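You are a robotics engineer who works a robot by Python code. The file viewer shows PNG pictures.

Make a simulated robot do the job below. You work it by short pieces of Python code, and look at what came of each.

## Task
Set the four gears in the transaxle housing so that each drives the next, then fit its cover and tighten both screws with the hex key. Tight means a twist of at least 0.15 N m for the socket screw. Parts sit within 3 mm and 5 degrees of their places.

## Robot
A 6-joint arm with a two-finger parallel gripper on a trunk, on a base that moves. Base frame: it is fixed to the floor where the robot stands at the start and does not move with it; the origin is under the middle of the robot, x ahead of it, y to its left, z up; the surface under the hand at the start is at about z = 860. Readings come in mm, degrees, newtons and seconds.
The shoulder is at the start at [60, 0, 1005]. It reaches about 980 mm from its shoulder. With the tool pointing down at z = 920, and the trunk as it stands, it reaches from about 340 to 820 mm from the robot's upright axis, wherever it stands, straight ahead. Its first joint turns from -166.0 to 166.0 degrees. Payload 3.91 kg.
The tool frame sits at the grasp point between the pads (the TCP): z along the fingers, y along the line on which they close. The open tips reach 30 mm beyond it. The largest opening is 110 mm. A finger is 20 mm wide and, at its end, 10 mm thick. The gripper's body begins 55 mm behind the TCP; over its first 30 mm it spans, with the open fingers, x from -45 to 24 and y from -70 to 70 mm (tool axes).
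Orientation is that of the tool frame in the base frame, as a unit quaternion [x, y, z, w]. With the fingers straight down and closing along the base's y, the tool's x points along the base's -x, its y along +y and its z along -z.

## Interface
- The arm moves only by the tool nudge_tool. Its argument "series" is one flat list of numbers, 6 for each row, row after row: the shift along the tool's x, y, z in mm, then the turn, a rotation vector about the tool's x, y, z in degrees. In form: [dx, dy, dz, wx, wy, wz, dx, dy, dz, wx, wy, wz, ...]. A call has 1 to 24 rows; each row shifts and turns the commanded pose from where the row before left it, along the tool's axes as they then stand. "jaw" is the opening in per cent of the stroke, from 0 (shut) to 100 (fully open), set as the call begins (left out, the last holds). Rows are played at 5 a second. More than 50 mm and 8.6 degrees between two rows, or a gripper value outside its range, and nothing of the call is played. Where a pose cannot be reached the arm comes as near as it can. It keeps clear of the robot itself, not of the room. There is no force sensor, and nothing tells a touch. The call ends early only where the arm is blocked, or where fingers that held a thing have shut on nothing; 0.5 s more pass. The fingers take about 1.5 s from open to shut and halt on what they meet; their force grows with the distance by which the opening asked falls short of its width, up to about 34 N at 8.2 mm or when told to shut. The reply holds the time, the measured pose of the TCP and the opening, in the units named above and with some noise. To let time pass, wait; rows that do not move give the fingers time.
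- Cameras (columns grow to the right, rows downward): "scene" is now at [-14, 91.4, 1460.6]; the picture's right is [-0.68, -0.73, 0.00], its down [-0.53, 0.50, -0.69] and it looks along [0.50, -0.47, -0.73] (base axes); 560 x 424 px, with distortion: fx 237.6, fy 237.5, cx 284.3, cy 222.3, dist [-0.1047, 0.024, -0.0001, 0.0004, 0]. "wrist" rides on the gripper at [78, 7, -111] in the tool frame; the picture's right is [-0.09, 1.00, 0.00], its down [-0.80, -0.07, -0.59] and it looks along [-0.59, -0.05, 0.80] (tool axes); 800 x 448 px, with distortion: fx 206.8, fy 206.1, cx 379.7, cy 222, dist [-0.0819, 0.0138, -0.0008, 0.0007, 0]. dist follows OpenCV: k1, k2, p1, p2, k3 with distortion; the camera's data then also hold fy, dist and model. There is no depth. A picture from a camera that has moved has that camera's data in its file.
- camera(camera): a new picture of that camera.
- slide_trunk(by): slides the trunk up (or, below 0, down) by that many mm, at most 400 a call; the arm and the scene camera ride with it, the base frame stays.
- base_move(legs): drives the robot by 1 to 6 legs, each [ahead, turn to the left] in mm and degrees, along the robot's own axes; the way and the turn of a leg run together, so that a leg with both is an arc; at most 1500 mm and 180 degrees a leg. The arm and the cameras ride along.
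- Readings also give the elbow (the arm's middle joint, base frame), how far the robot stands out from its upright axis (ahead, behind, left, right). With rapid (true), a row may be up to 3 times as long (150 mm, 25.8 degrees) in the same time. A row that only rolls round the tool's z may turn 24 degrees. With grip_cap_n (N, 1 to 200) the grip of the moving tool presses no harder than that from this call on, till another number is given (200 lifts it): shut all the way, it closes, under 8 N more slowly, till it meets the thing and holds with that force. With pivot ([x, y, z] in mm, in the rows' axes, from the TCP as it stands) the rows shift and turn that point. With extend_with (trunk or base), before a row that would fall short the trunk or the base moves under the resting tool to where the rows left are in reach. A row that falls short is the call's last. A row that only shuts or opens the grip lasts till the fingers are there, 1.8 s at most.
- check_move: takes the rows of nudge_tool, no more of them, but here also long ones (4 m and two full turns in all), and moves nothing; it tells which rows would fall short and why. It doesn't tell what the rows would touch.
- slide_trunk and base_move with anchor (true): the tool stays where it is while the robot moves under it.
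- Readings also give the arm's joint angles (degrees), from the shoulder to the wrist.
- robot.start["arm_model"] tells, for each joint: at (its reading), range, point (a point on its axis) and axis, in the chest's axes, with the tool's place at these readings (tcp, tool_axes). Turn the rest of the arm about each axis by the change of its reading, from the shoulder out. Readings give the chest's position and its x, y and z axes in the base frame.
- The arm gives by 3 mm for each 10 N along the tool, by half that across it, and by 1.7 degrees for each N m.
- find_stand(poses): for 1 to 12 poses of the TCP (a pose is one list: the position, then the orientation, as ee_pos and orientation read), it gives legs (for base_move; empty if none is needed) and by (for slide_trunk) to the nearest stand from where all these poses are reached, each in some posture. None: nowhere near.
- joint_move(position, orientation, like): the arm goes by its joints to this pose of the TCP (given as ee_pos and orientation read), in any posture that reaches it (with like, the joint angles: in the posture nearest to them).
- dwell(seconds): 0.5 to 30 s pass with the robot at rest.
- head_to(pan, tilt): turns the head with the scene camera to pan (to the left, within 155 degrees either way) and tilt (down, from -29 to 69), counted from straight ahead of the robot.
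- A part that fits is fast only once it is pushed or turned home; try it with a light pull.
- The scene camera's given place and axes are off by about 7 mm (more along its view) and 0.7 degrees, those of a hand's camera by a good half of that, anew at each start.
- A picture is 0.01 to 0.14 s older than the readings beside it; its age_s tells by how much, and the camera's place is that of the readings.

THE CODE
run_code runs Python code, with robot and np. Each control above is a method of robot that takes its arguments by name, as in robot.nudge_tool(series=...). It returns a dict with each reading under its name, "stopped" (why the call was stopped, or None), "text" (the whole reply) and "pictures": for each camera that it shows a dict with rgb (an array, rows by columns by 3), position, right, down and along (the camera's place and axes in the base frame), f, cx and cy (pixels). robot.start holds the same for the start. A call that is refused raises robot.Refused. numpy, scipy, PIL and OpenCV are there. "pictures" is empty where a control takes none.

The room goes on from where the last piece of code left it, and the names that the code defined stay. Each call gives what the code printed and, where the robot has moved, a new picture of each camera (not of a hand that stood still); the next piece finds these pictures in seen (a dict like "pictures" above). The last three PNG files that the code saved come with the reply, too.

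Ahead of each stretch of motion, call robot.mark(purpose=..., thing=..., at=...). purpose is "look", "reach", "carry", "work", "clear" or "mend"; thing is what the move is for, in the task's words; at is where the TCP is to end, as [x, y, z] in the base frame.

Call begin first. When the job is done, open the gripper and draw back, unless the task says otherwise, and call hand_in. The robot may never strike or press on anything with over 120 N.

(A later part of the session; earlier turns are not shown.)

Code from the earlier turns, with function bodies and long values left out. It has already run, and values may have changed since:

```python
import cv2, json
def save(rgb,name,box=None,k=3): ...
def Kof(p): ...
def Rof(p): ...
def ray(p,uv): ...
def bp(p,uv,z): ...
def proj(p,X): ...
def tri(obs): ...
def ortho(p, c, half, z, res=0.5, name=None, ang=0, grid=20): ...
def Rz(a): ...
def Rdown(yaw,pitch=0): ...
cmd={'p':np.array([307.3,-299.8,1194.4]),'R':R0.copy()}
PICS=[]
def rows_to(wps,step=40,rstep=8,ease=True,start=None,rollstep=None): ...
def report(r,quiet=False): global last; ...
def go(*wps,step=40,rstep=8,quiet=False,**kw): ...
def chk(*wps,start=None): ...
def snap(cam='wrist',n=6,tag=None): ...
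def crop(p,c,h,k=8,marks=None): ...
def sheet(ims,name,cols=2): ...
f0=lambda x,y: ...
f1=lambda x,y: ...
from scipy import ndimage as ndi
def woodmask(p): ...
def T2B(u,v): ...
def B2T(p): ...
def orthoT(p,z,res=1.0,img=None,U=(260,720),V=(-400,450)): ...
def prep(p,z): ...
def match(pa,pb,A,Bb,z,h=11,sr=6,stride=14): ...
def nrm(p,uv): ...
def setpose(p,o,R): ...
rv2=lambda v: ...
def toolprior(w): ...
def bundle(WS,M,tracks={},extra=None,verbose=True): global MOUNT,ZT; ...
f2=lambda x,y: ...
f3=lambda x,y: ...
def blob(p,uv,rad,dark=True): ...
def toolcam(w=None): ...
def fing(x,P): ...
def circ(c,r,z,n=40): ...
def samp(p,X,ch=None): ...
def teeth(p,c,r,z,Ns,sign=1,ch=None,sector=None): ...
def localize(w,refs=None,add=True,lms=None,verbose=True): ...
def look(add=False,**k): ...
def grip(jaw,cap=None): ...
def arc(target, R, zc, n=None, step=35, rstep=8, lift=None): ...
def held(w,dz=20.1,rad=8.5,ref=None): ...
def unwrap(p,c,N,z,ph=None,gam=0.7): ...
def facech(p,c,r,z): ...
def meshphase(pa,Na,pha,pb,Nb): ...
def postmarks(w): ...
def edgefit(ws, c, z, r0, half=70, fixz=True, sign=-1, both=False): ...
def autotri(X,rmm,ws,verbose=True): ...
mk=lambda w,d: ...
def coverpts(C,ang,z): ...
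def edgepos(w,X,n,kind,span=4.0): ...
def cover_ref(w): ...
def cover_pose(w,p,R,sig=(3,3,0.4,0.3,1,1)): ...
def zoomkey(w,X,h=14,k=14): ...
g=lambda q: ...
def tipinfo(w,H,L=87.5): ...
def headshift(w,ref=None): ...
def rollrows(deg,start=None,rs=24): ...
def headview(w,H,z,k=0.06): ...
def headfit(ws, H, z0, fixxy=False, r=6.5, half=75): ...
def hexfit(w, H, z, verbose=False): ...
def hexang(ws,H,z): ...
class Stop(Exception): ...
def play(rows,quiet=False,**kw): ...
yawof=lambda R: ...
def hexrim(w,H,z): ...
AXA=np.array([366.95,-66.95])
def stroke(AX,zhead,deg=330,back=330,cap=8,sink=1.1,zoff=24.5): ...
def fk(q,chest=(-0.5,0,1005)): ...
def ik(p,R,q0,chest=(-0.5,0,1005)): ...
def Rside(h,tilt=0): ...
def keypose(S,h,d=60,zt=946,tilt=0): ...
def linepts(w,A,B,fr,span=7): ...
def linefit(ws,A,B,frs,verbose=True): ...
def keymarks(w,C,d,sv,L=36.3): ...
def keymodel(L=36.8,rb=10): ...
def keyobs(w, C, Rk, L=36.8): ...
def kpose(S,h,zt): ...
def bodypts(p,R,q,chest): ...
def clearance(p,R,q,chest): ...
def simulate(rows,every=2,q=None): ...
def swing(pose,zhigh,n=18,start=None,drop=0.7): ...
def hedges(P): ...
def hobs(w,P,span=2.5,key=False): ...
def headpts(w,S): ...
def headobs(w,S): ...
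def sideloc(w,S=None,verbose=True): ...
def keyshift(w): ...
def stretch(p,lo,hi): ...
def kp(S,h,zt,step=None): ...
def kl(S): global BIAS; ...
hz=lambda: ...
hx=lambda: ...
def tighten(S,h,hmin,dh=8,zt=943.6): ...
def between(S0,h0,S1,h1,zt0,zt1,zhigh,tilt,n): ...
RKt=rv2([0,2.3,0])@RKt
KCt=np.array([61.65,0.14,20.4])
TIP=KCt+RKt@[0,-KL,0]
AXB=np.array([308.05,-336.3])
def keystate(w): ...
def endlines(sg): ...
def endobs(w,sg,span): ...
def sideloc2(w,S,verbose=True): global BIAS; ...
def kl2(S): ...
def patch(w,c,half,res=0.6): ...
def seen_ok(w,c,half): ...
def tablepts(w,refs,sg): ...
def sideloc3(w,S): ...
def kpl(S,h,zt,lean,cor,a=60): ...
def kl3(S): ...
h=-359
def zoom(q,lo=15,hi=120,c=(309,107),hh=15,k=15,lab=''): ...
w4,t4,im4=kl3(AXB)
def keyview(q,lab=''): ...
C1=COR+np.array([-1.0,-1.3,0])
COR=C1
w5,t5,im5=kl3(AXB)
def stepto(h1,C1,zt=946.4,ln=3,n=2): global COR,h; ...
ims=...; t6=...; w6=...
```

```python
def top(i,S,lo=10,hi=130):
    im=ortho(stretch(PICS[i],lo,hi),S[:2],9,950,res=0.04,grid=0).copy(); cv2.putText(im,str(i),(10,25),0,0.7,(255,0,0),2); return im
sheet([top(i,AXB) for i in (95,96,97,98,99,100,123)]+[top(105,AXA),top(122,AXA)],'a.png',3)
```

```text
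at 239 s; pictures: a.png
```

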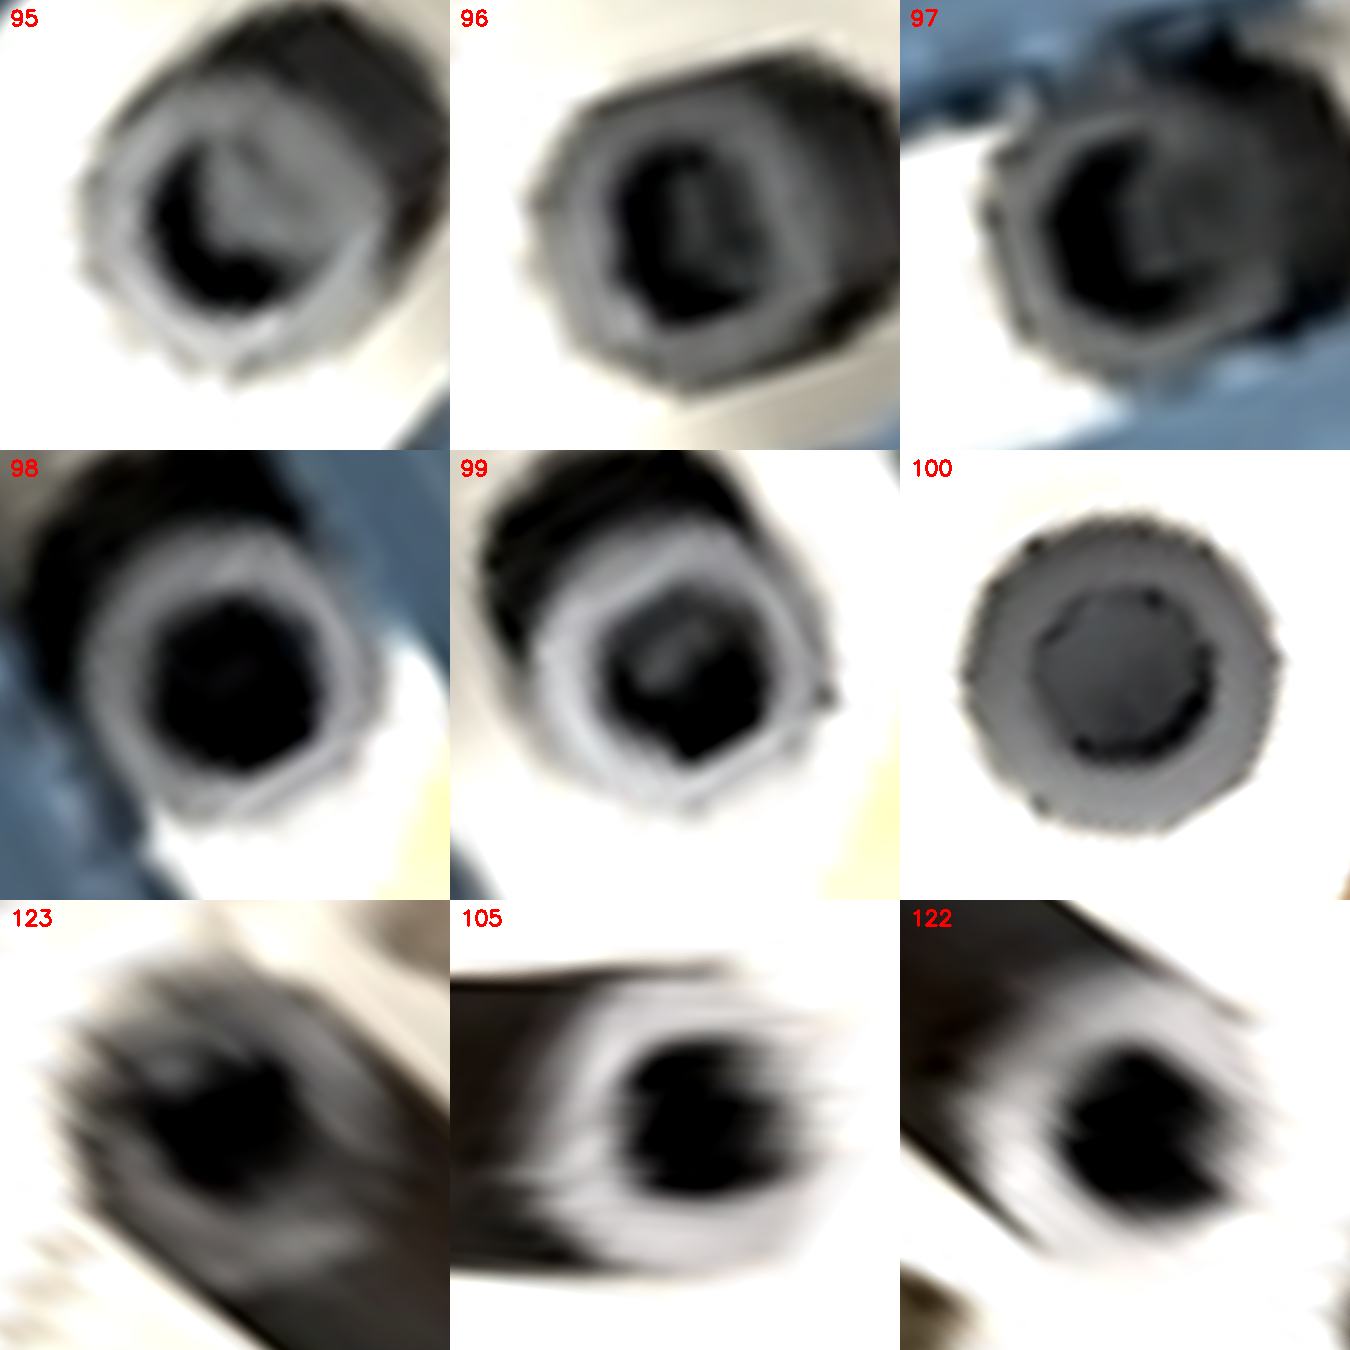

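```python
def top2(i,S,lo,hi,z=950):
    im=ortho(stretch(PICS[i],lo,hi),S[:2],7.5,z,res=0.025,grid=0).copy(); cv2.putText(im,str(i),(10,25),0,0.7,(255,0,0),2); return im
def raw(i,S,lo,hi,hh=15):
    q=stretch(PICS[i],lo,hi); c=proj(q,np.r_[S[:2],950]).round().astype(int)
    return cv2.resize(q['rgb'][c[1]-hh:c[1]+hh,c[0]-hh:c[0]+hh],(600,600),interpolation=cv2.INTER_NEAREST)
sheet([top2(100,AXB,25,80),top2(99,AXB,10,100),top2(98,AXB,5,80),raw(100,AXB,25,80),raw(99,AXB,10,100,10),raw(98,AXB,5,80,10)],'a.png',3)
```

```text
at 239 s; pictures: a.png
```

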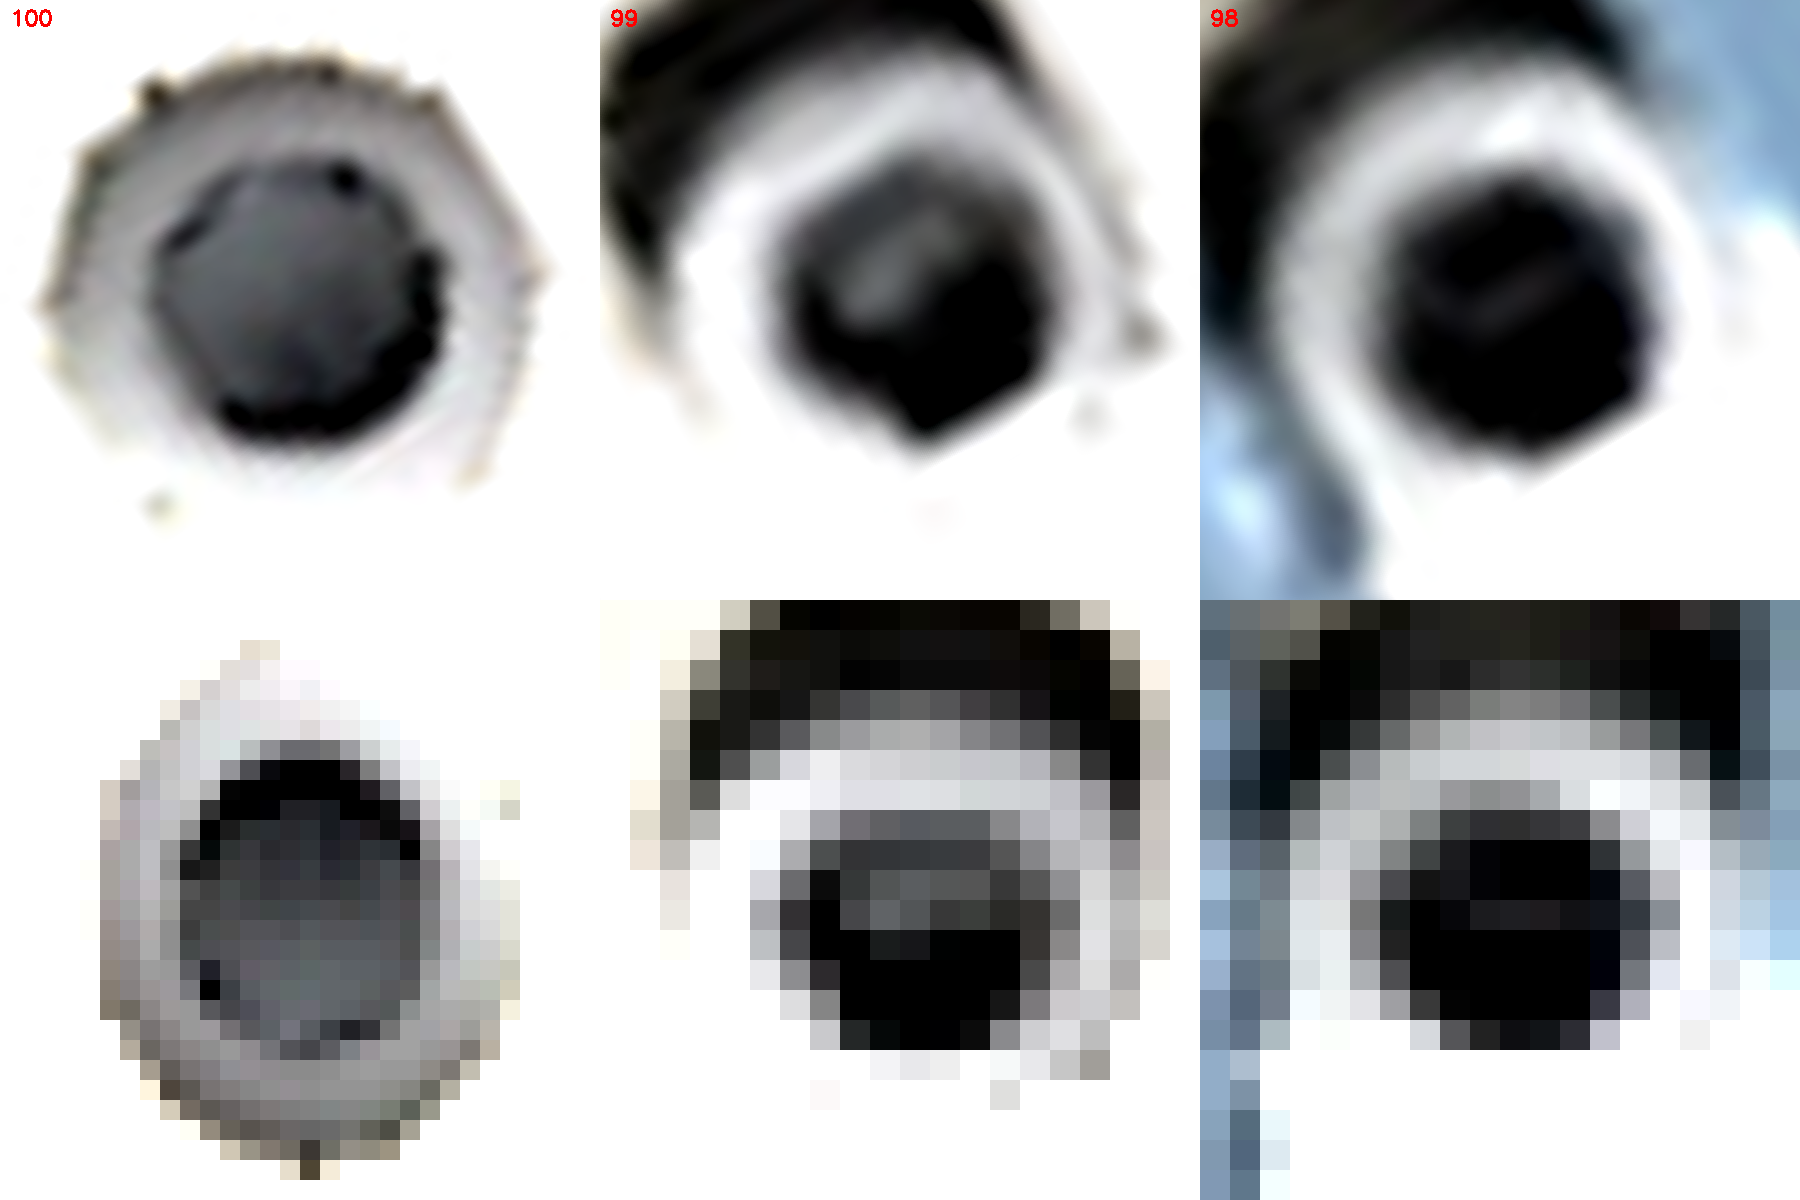

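```python
def kpv(S,h,zt,lv,cor):
    # lv = lean toward (left, near), degrees
    return kpl(S,h,zt,np.hypot(*lv),cor,np.degrees(np.arctan2(lv[1],lv[0])))
K=dict(h=h,zt=946.4,lv=np.array([-3.,0]),cor=COR.copy()); print(COR,np.abs(kpv(AXB,**K)[0]-cmd['p']).max())
def kmove(n=3,**to):
    global h,COR
    T=dict(K,**{k:np.array(v,float) for k,v in to.items()})
    go(*[kpv(AXB,**{k:K[k]+(T[k]-K[k])*t_ for k in K}) for t_ in np.linspace(0,1,n+1)[1:]]); K.update(T); h=float(K['h']); COR=K['cor'].copy()
def ksee():
    w_,t_,_=kl3(AXB); print('   ',(w_['tp']-w_['cp']).round(2),w_['er'].round(2),'cor',K['cor'].round(2)); return w_,t_
kmove(5,zt=948.3,lv=[1.5,7],cor=[0.7,-0.8,0.9]); w7,t7=ksee(); sheet([zoom(w7),keyview(w7)],'c.png',2)
```

```text
[ 2.15379217 -2.89148413  0.9       ] 0.0
t 240.2 cmd [ 301.7 -401.9  985.4] err [-1.3 -0.4  0.1] rot [ 0.57 -0.11 -0.13] open 5.6 q [84.6, 61.4, 0.0, 110.9, 81.4, 95.5, -83.0] 
h 14.6 left -0.47 far -1.57 z 948.80 tilt 0.15 | lag -0.11 give -3.88 | edges-only far -1.10 39 [0.06 0.01]
    [-3.81 -0.83 -1.61] [ 0.58 -0.1  -0.11] cor [ 0.7 -0.8  0.9]
at 240 s; pictures: scene, wrist, c.png
```

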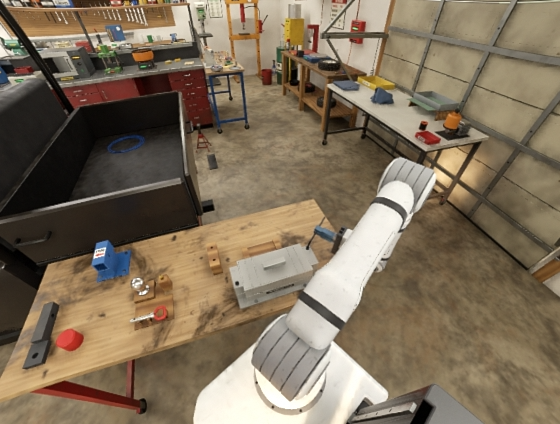

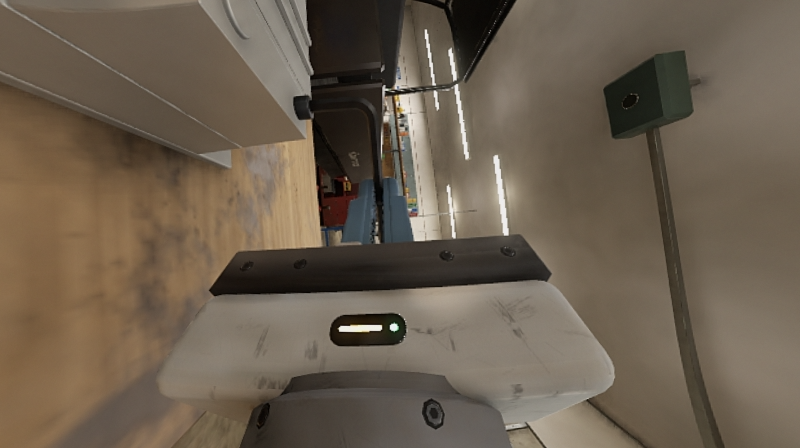

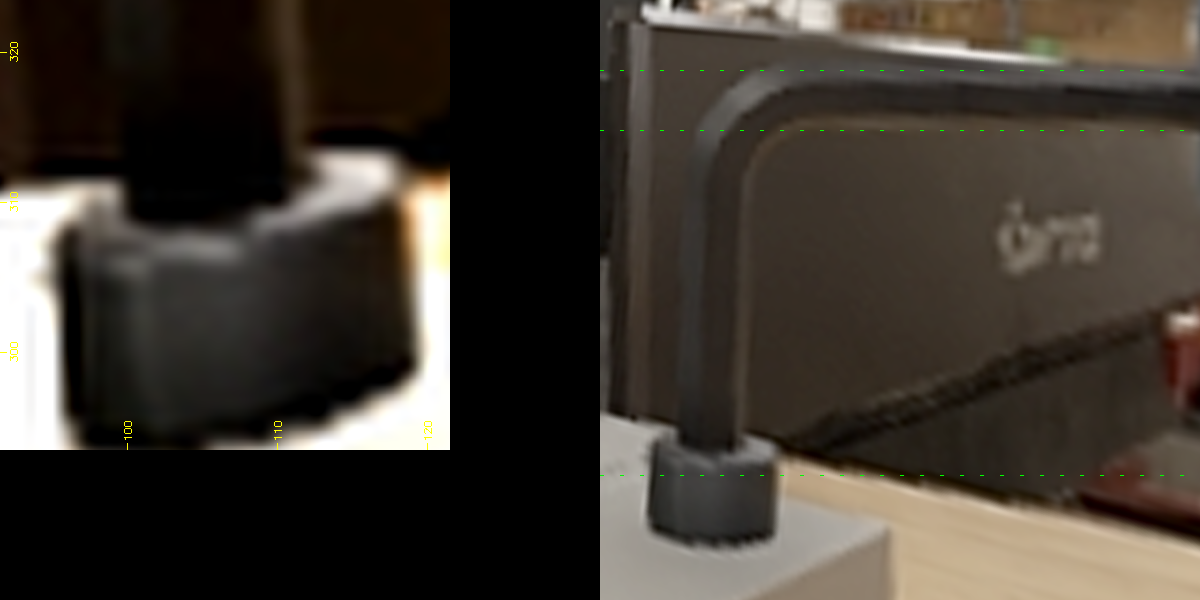

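```python
def kgrid(q,xs,ys):
    tc=toolcam(q); X,Y=np.meshgrid(xs,ys); P=KCt+(RKt@np.c_[X.ravel(),Y.ravel(),0*X.ravel()].T).T; uv=proj(tc,P).astype(np.float32)
    return cv2.remap(q['rgb'].astype(np.float32),uv[:,0].reshape(X.shape),uv[:,1].reshape(X.shape),cv2.INTER_CUBIC)
def plot(x,ys,lab,lo=0,hi=70):
    im=np.full((220,500,3),255,np.uint8); fx=lambda v:int((v-x[0])/(x[-1]-x[0])*499)
    for v in range(int(np.ceil(min(x))),int(max(x))+1): cv2.line(im,(fx(v),0),(fx(v),219),(210,210,210),1); cv2.putText(im,str(v),(fx(v)-6,215),0,0.35,(0,0,0),1)
    for y,c in zip(ys.T,[(255,0,0),(0,160,0),(0,0,255)]): cv2.polylines(im,[np.c_[[fx(v) for v in x],(219-(y-lo)/(hi-lo)*219).clip(0,219)].astype(np.int32)],False,c,1)
    cv2.putText(im,str(lab),(5,15),0,0.5,(0,0,0),1); return im
def profs(i):
    q=PICS[i]; a=np.arange(-7,7,0.05); b=np.arange(-41,-31,0.05)
    return [plot(a,kgrid(q,np.arange(-22,-10,0.3),a).mean(1),'%d long'%i),plot(a,kgrid(q,a,np.arange(-31,-25,0.3)).mean(0),'short'),plot(b,kgrid(q,np.arange(-0.8,2,0.2),b).mean(1),'end')]
sheet(sum([profs(i) for i in (123,115,144,146,148,152,153)],[]),'a.png',3)
```

```text
at 240 s; pictures: a.png
```

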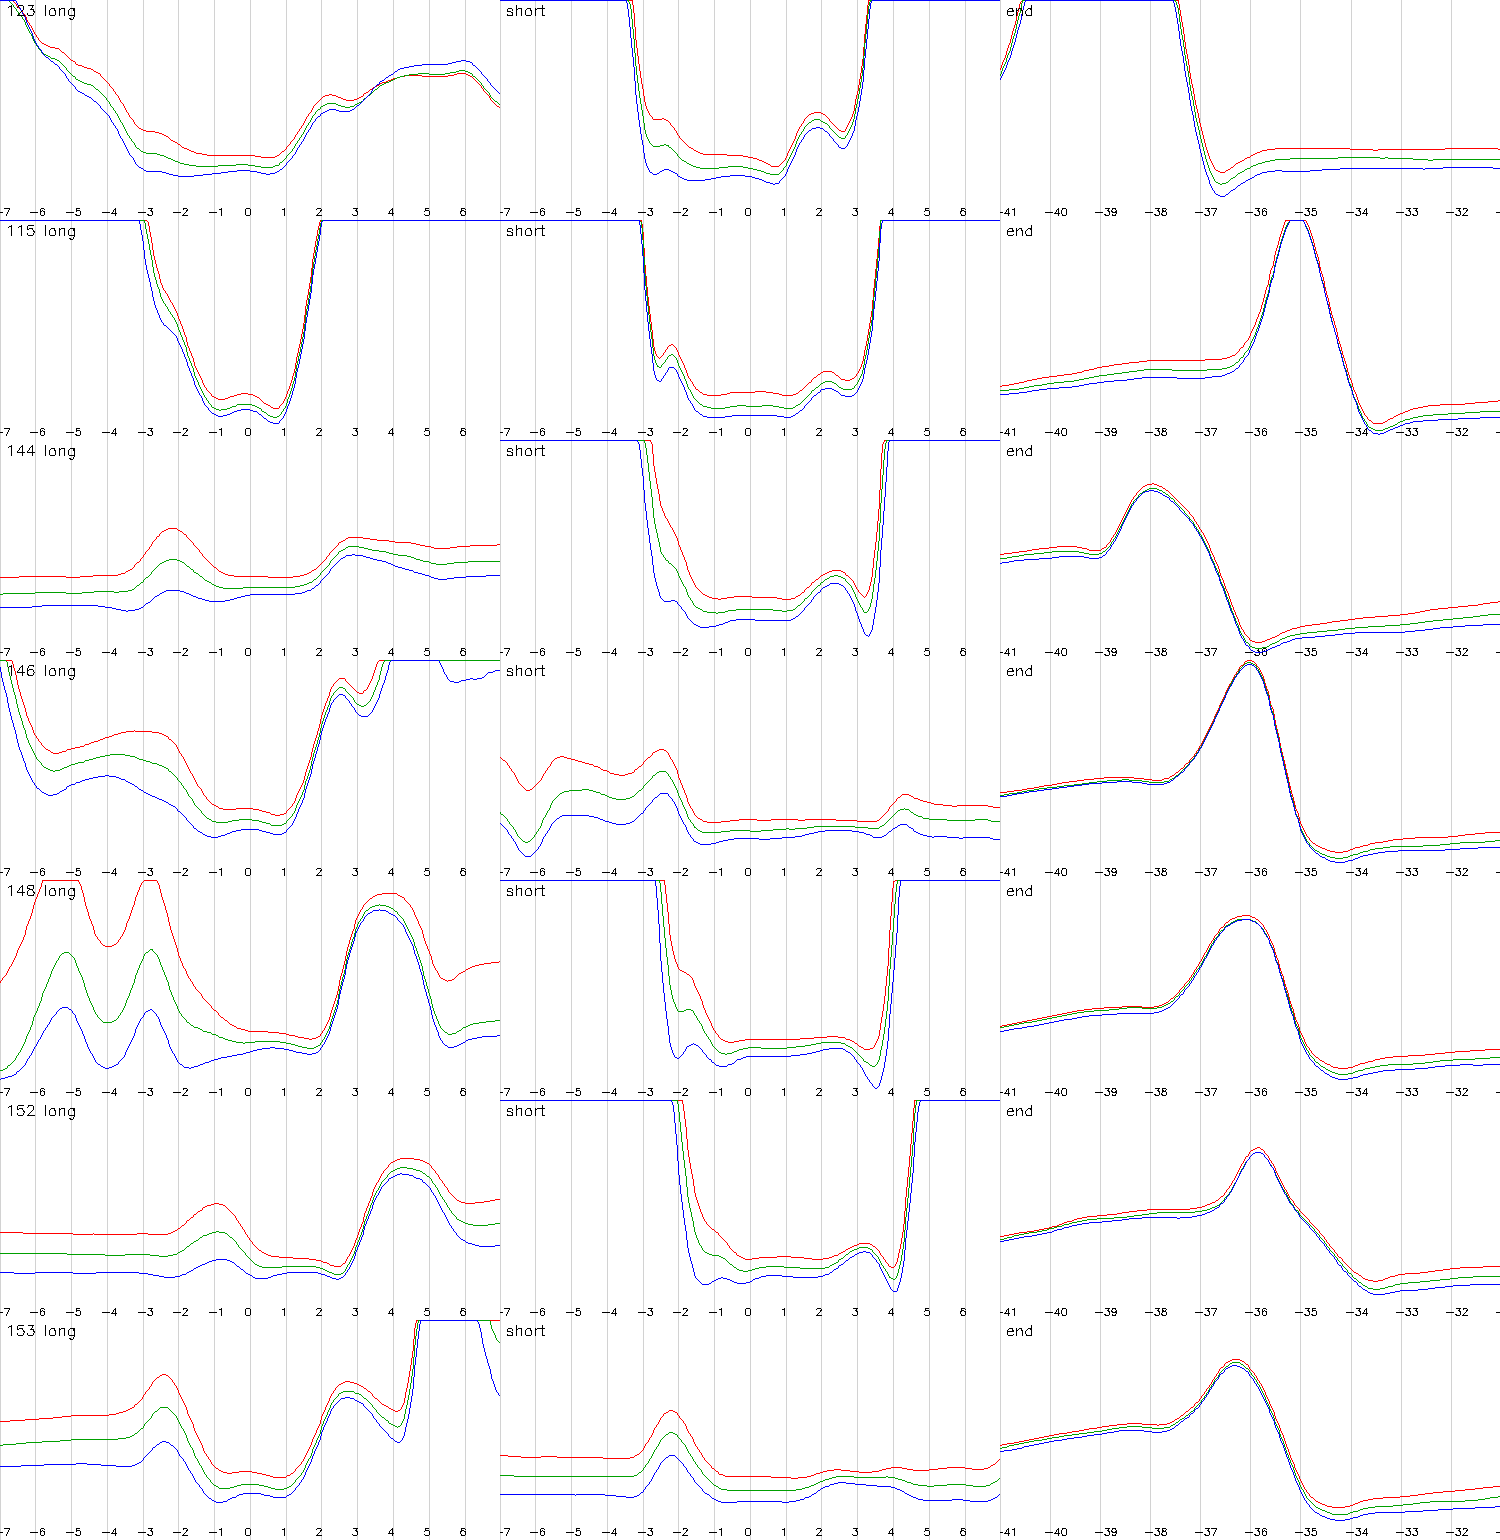

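```python
def kflex(q):
    a=np.arange(-7,7,0.05); b=np.arange(-41,-28,0.05); sm=lambda v:ndi.gaussian_filter1d(v,3)
    v=np.log(sm(kgrid(q,np.arange(-24,-10,0.3),a).mean((1,2))).clip(0)+15); gr=np.gradient(v); k=np.where((a>0.5)&(a<4.3))[0]
    pk=[i for i in k if gr[i]>=gr[i-1] and gr[i]>gr[i+1] and gr[i]>0.005]; rise=a[pk[0]]-1.45 if pk else np.nan
    v=sm(kgrid(q,a,np.arange(-31,-23,0.3)).mean(0)[:,0]); base=np.median(v[(a>0)&(a<1)]); i=np.where((a<0.6)&(v>base+4))[0]; dx=a[i[-1]]+1.75 if len(i) else np.nan
    v=sm(kgrid(q,np.arange(-0.8,2,0.2),b).mean((1,2))); end=b[np.gradient(v).argmin()]
    return rise*1.35,dx,end
import io,contextlib
def kfull(q,S):
    with contextlib.redirect_stdout(io.StringIO()): t=sideloc3(q,S)
    rise,dx,end=kflex(q); tip=q['tp']+q['tR']@(TIP+[dx*1.3,rise+0.25,0]); d=tip-np.r_[S[:2],0]; far=d[:2]@q['tR'][:2,2]; up=(q['tR']@RKt)[:,1]
    return dict(h=np.degrees(np.arctan2(q['tR'][1,2],q['tR'][0,2]))+2,left=d[:2]@q['tR'][:2,0]+0.12*far,left0=t[0],far=far,z=tip[2],rise=rise,dx=dx,dip=37.4-rise+end+0.32*far,lnL=np.degrees(up[:2]@q['tR'][:2,0]-rise/61.7),lnN=-np.degrees(up[:2]@q['tR'][:2,2]))
fmt=lambda d:' '.join('%s %.2f'%kv for kv in d.items())
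for i in range(105,154):
    try: print(i,fmt(kfull(PICS[i],AXA if i<123 else AXB)))
    except Exception as e: print(i,e)
```

```text
105 h -82.90 left 0.22 left0 1.01 far -5.79 z 957.11 rise -0.34 dx 0.10 dip -0.77 lnL -0.07 lnN -0.22
106 h -82.93 left -0.54 left0 0.13 far -4.17 z 952.15 rise -0.34 dx 0.05 dip -1.85 lnL 0.29 lnN 0.11
107 h -82.93 left -0.61 left0 0.10 far -4.21 z 952.13 rise -0.34 dx -0.00 dip -1.91 lnL 0.29 lnN 0.09
108 h -82.88 left 0.15 left0 0.56 far -2.67 z 950.12 rise 0.40 dx 0.30 dip 0.04 lnL -0.86 lnN 0.33
109 h -88.82 left 0.37 left0 0.77 far -3.35 z 950.28 rise 0.67 dx 0.50 dip -0.25 lnL -1.28 lnN 0.09
110 h -94.91 left 0.08 left0 0.95 far -2.62 z 950.13 rise 0.74 dx 0.10 dip -0.13 lnL -1.30 lnN -0.09
111 h -100.83 left 0.80 left0 1.34 far -3.17 z 950.34 rise 0.74 dx 0.40 dip -0.31 lnL -1.27 lnN 0.11
112 h -106.80 left 0.57 left0 1.32 far -3.22 z 950.09 rise 0.54 dx 0.20 dip -0.12 lnL -1.14 lnN 0.09
113 h -101.18 left 0.39 left0 1.13 far -4.38 z 950.50 rise 0.40 dx 0.20 dip -0.86 lnL -1.02 lnN 0.03
114 h -100.64 left 0.05 left0 0.47 far -2.66 z 951.48 rise -0.20 dx 0.10 dip -1.65 lnL -0.10 lnN -0.15
115 h -100.96 left -0.15 left0 0.40 far -2.61 z 948.00 rise -0.07 dx 0.10 dip 2.18 lnL -0.36 lnN 0.05
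116 h -100.97 left -0.11 left0 0.46 far -2.61 z 945.56 rise 0.20 dx 0.20 dip -4.34 lnL -0.67 lnN -0.00
117 h -108.92 left -0.49 left0 0.49 far -2.64 z 945.50 rise 0.27 dx -0.05 dip -4.37 lnL -0.70 lnN -0.13
118 h -116.37 left -0.25 left0 0.36 far -1.65 z 945.01 rise -0.07 dx 0.05 dip 4.99 lnL -0.35 lnN 0.33
119 h -120.77 left -0.32 left0 0.18 far -0.23 z 944.70 rise -0.54 dx -0.30 dip 5.51 lnL 0.14 lnN 0.49
120 h -123.22 left -1.40 left0 0.14 far 0.12 z 944.65 rise -0.54 dx -1.15 dip 5.53 lnL 0.06 lnN 0.20
121 h -118.04 left -1.08 left0 0.14 far 0.12 z 945.97 rise -0.74 dx -0.95 dip 4.23 lnL 0.40 lnN -0.25
122 h -118.11 left 0.04 left0 0.49 far -0.41 z 954.72 rise -0.81 dx -0.35 dip 0.53 lnL 0.40 lnN -0.13
123 h 58.92 left 0.04 left0 0.06 far -0.67 z 956.66 rise -0.20 dx 0.05 dip -0.21 lnL 0.26 lnN -0.11
124 h 58.83 left 0.85 left0 0.90 far 1.18 z 950.52 rise -0.07 dx -0.15 dip -0.70 lnL 0.12 lnN 0.05
125 h 58.86 left -0.14 left0 -0.06 far 0.96 z 950.45 rise -0.07 dx -0.15 dip -0.73 lnL 0.06 lnN 0.02
126 h 58.85 left -0.12 left0 -0.21 far 1.02 z 950.45 rise 0.54 dx 0.15 dip -1.71 lnL -0.87 lnN 0.18
127 h 58.83 left -0.47 left0 -0.43 far 0.09 z 950.37 rise 0.13 dx 0.05 dip -1.60 lnL -0.16 lnN 0.01
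128 h 58.80 left -0.86 left0 -0.87 far 0.53 z 950.35 rise -0.07 dx -0.00 dip -0.66 lnL 0.14 lnN 0.05
129 h 58.80 left -0.05 left0 -0.13 far 0.97 z 951.06 rise -0.14 dx -0.00 dip -1.25 lnL 0.16 lnN 0.04
130 h 58.81 left -0.04 left0 -0.04 far 0.81 z 951.20 rise -0.07 dx -0.05 dip -1.37 lnL 0.11 lnN 0.04
131 h 58.84 left -0.06 left0 0.11 far -0.22 z 950.99 rise -0.07 dx -0.05 dip -1.20 lnL 0.11 lnN 0.01
132 h 58.91 left 0.99 left0 1.06 far -0.19 z 950.40 rise 0.13 dx 0.10 dip -0.79 lnL -0.36 lnN 0.09
133 h 54.40 left 0.41 left0 0.49 far 1.29 z 950.22 rise 0.61 dx 0.10 dip -0.45 lnL -0.76 lnN 0.37
134 h 54.42 left 0.39 left0 0.51 far 1.25 z 950.25 rise 0.61 dx 0.10 dip -0.41 lnL -0.83 lnN 0.35
135 h 54.43 left 0.33 left0 0.48 far 1.23 z 950.23 rise 0.61 dx 0.10 dip -0.46 lnL -0.88 lnN 0.38
136 h 54.43 left 0.27 left0 0.49 far 1.20 z 950.31 rise 0.67 dx 0.05 dip -0.49 lnL -0.93 lnN 0.37
137 h 54.05 left -1.13 left0 -0.90 far 0.21 z 950.37 rise 0.67 dx 0.15 dip -0.31 lnL -1.02 lnN -0.03
138 h 56.75 left -1.49 left0 -0.90 far -0.96 z 950.23 rise 0.61 dx 0.15 dip 0.28 lnL 3.82 lnN 5.07
139 h 56.70 left -1.32 left0 0.16 far -0.55 z 950.06 rise 0.61 dx -0.60 dip 0.52 lnL 4.24 lnN 5.07
140 h 49.94 left -0.32 left0 0.24 far -0.89 z 950.17 rise 0.74 dx 0.10 dip 0.27 lnL 3.16 lnN 4.52
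141 h 42.73 left -0.38 left0 0.17 far -0.59 z 950.16 rise 0.81 dx 0.10 dip 0.20 lnL 2.27 lnN 3.95
142 h 35.95 left -0.43 left0 0.28 far -1.14 z 950.03 rise 0.67 dx 0.10 dip 0.21 lnL 2.69 lnN 3.61
143 h 28.81 left 0.05 left0 0.34 far 0.63 z 949.97 rise 0.88 dx 0.25 dip 0.22 lnL 2.15 lnN 3.73
144 h 28.81 left 0.05 left0 0.34 far 0.62 z 949.98 rise 0.88 dx 0.25 dip 0.22 lnL 2.15 lnN 3.73
145 h 1.02 left -0.34 left0 -0.22 far 1.49 z 949.54 rise 0.47 dx -0.10 dip 0.90 lnL 2.86 lnN 7.44
146 h 1.03 left -0.43 left0 -0.37 far -1.37 z 948.76 rise 0.27 dx 0.10 dip 1.29 lnL 3.05 lnN 7.56
147 h 1.05 left -0.05 left0 0.52 far -2.41 z 948.56 rise 1.15 dx 0.85 dip 1.13 lnL -1.69 lnN 0.53
148 h 1.15 left 0.07 left0 0.45 far -0.19 z 948.61 rise 1.28 dx 0.60 dip 0.76 lnL -1.73 lnN 0.44
149 h 1.18 left -0.01 left0 0.27 far 0.79 z 948.66 rise 1.48 dx 0.50 dip 0.67 lnL -1.92 lnN 0.36
150 h 1.27 left -0.00 left0 0.32 far -0.06 z 948.96 rise 1.35 dx 0.60 dip 0.63 lnL -4.92 lnN 0.35
151 h 9.28 left -0.12 left0 0.38 far -1.00 z 949.53 rise 1.62 dx 0.70 dip 0.41 lnL -5.46 lnN 0.11
152 h 17.33 left 0.09 left0 0.51 far -1.20 z 949.53 rise 2.02 dx 1.05 dip -0.41 lnL -5.63 lnN 0.12
153 h 16.65 left -0.04 left0 -0.47 far -1.60 z 949.10 rise 0.47 dx 0.50 dip 1.07 lnL 0.24 lnN 7.26
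at 240 s; pictures: none, as the robot has not moved
```

```python
def ksee():
    w_=snap(); d=kfull(w_,AXB); print('   ',fmt(d),'|',(w_['tp']-w_['cp']).round(2),w_['er'].round(2),'cor',K['cor'].round(2)); return w_,d
kmove(5,zt=947.2,lv=[1.2,0],cor=K['cor']+2.2*hz(),h=-335); w8,d8=ksee(); sheet([zoom(w8),keyview(w8)],'c.png',2)
```

```text
t 241.6 cmd [ 317.1 -399.9  986.9] err [-1.2 -0.8  1.8] rot [ 0.8  -0.15  0.36] open 5.7 q [82.0, 58.9, 0.0, 107.5, 74.8, 90.9, -77.5] 
    h 25.07 left 0.13 left0 0.19 far 0.11 z 949.93 rise 0.94 dx 0.60 dip -0.96 lnL -0.27 lnN 0.41 | [-3.69 -1.41 -0.03] [ 0.68 -0.1   0.32] cor [ 2.82 -0.24  0.9 ]
at 242 s; pictures: scene, wrist, c.png
```

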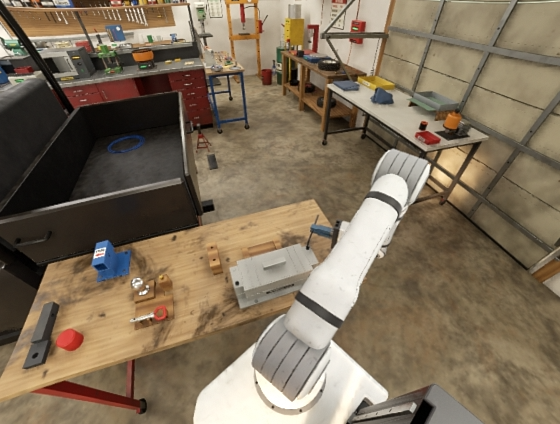

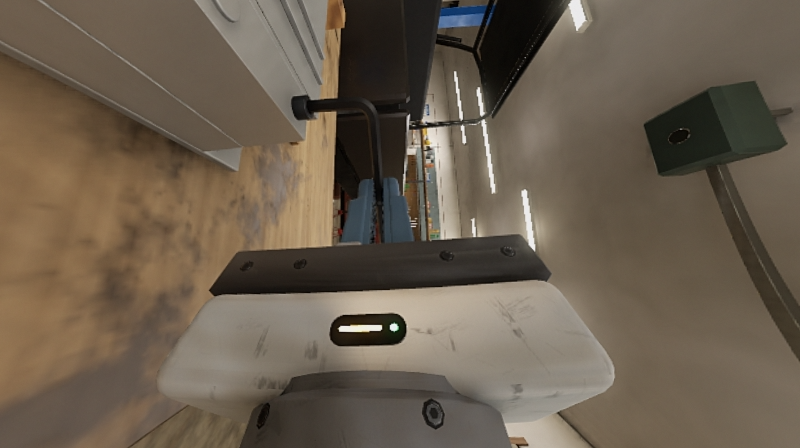

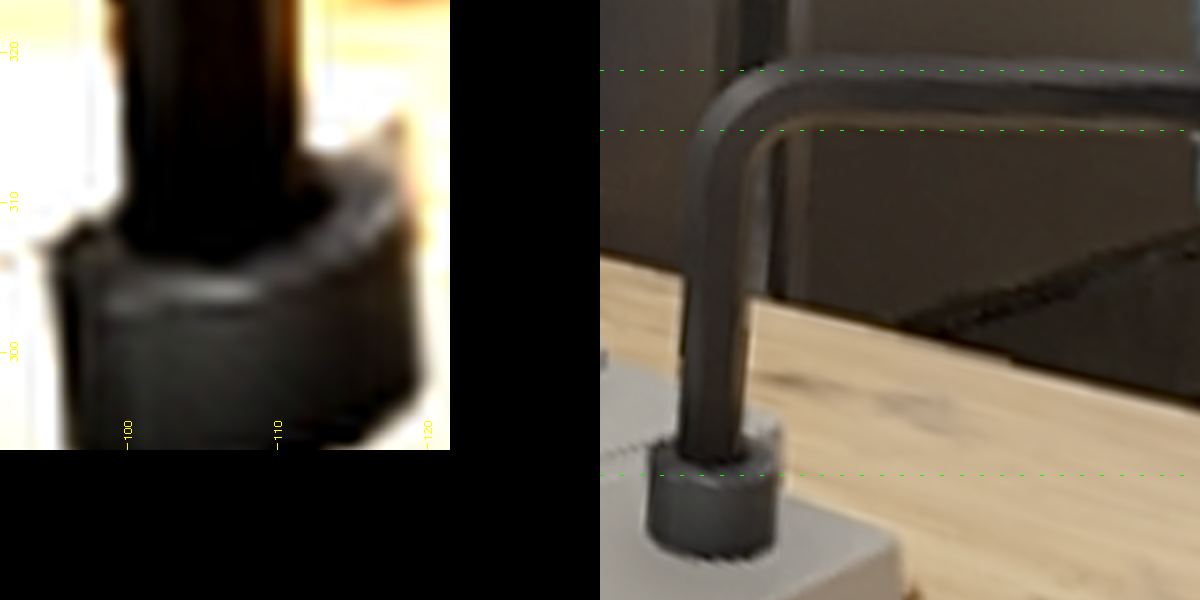

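```python
ims=[]; d=d8
for k in range(3):
    c=K['cor']-0.7*(d['far']-0.0)*hz()-1.0*(d['left']-0.0)*hx()+np.array([-0.1,0.3,0])
    kmove(2,h=K['h']+7,cor=c); wq,d=ksee(); ims+=[zoom(wq),keyview(wq)]
    if d['z']<949.0 or abs(d['left'])>0.4 or abs(d['far'])>1.0: break
sheet(ims,'c.png',2)
```

```text
t 242.5 cmd [ 324.7 -398.5  986.9] err [-0.4 -1.8  0.7] rot [0.83 0.2  0.13] open 5.7 q [80.2, 60.0, 0.0, 103.1, 70.1, 93.1, -74.7] 
    h 31.85 left -0.02 left0 0.12 far 0.30 z 950.07 rise 0.94 dx 0.50 dip -0.10 lnL -0.40 lnN 0.30 | [-3.32 -1.69  0.01] [0.75 0.14 0.09] cor [ 2.7  -0.09  0.9 ]
t 243.2 cmd [ 331.8 -396.2  986.9] err [-1.3 -1.9  1.4] rot [0.55 0.06 0.1 ] open 5.7 q [78.4, 61.3, 0.0, 98.7, 65.3, 95.8, -72.6] 
    h 38.76 left -0.15 left0 0.05 far -0.45 z 949.97 rise 0.88 dx 0.55 dip 0.03 lnL -0.18 lnN 0.21 | [-3.45 -2.42  0.18] [0.55 0.21 0.01] cor [2.4  0.13 0.9 ]
t 244.0 cmd [ 339.1 -392.5  986.9] err [-1.1 -1.5  0.1] rot [0.85 0.17 0.09] open 5.7 q [76.3, 62.8, 0.0, 94.3, 61.0, 98.8, -70.6] 
    h 45.86 left 0.19 left0 0.28 far -0.42 z 949.80 rise 0.94 dx 0.70 dip 0.27 lnL -0.46 lnN 0.42 | [-3.21 -3.16 -0.37] [0.82 0.27 0.09] cor [2.47 0.74 0.9 ]
at 244 s; pictures: scene, wrist, c.png
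```

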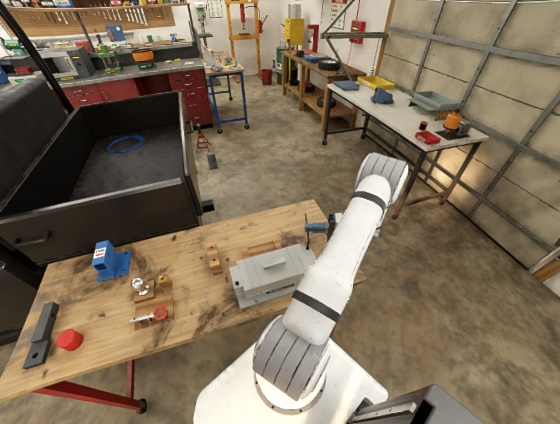

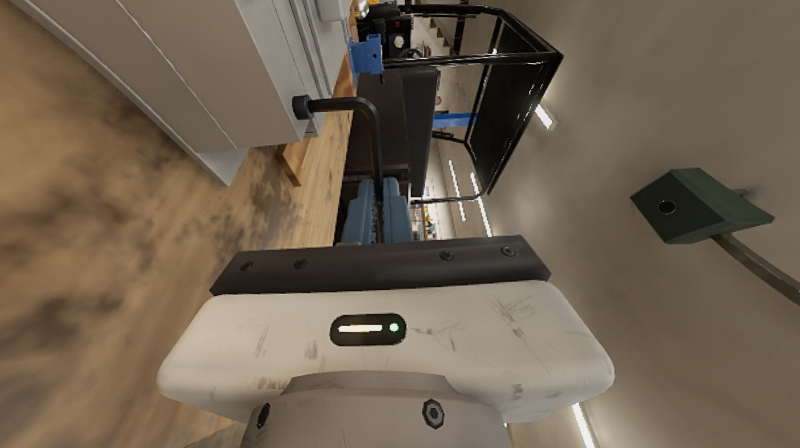

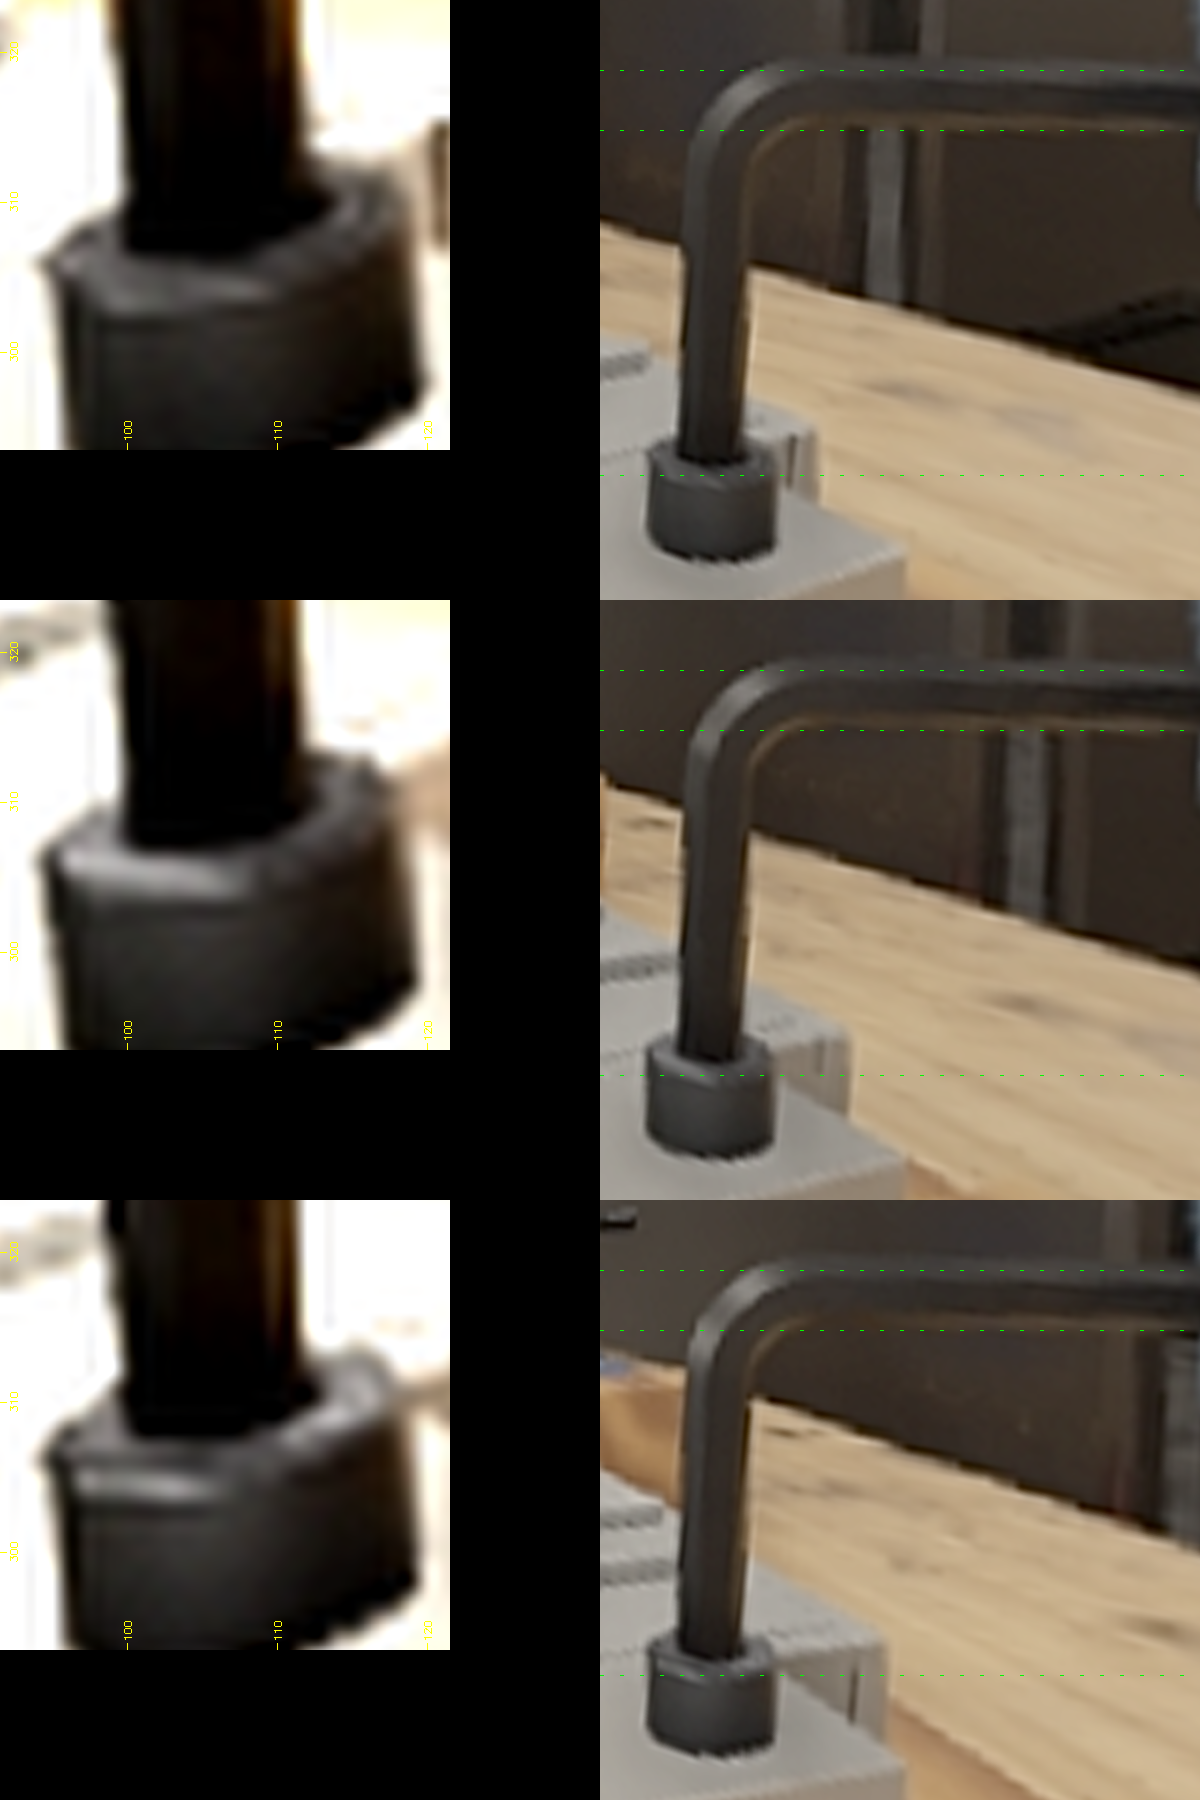

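```python
rows=rows_to([kpv(AXB,hh,947.2,[1.2,0],K['cor']) for hh in (-308,-302,-296,-290,-284,-278)],40,8); simulate(rows,1)
print(robot.check_move(series=[float(x) for r_ in rows for x in r_[0]])['text'])
ims=[]
for k in range(2):
    c=K['cor']-0.7*(d['far']-0.0)*hz()-1.0*(d['left']+0.1)*hx()+np.array([-0.1,0.3,0])
    kmove(2,h=K['h']+6,cor=c); wq,d=ksee(); ims+=[zoom(wq),keyview(wq)]
    if d['z']<949.0 or abs(d['left'])>0.4 or abs(d['far'])>1.0: break
sheet(ims,'c.png',2)
```

```text
0 [ 345. -389.  987.] [ 74.  64.   0.  91.  57. 101. -70.] margin 14 clear (4, 'housing', 27) tipz 948
1 [ 350. -385.  987.] [ 73.  65.   0.  88.  54. 104. -70.] margin 11 clear (4, 'housing', 27) tipz 948
2 [ 355. -381.  987.] [ 71.  66.   0.  85.  50. 106. -69.] margin 9 clear (4, 'housing', 27) tipz 948
3 [ 360. -376.  987.] [ 69.  67.   0.  82.  47. 109. -69.] margin 6 clear (4, 'housing', 27) tipz 948
4 [ 364. -371.  987.] [ 67.  68.   0.  79.  43. 112. -69.] margin 3 clear (4, 'housing', 27) tipz 948
5 [ 367. -365.  987.] [ 65.  69.   0.  77.  40. 115. -70.] margin 0 clear (4, 'housing', 27) tipz 948
every row is in reach
t 244.9 cmd [ 345.2 -388.9  986.9] err [-1.2 -1.3  1.7] rot [ 0.84  0.22 -0.  ] open 5.7 q [74.5, 63.9, 0.0, 90.9, 57.4, 101.5, -69.6] 
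    h 51.73 left 0.20 left0 0.32 far -0.29 z 949.90 rise 0.88 dx 0.60 dip 0.23 lnL -0.31 lnN 0.49 | [-3.47 -3.41 -0.13] [ 0.79  0.24 -0.03] cor [2.78 1.03 0.9 ]
t 245.7 cmd [ 350.8 -384.8  986.9] err [-1.4 -2.7  0.3] rot [0.63 0.51 0.17] open 5.7 q [72.5, 65.0, 0.0, 87.4, 53.8, 104.2, -68.5] 
    h 57.95 left 0.09 left0 0.25 far -0.51 z 949.84 rise 0.94 dx 0.65 dip 0.29 lnL -0.51 lnN 0.21 | [-3.11 -3.76 -0.32] [0.61 0.6  0.18] cor [3.04 1.29 0.9 ]
at 246 s; pictures: scene, wrist, c.png
```

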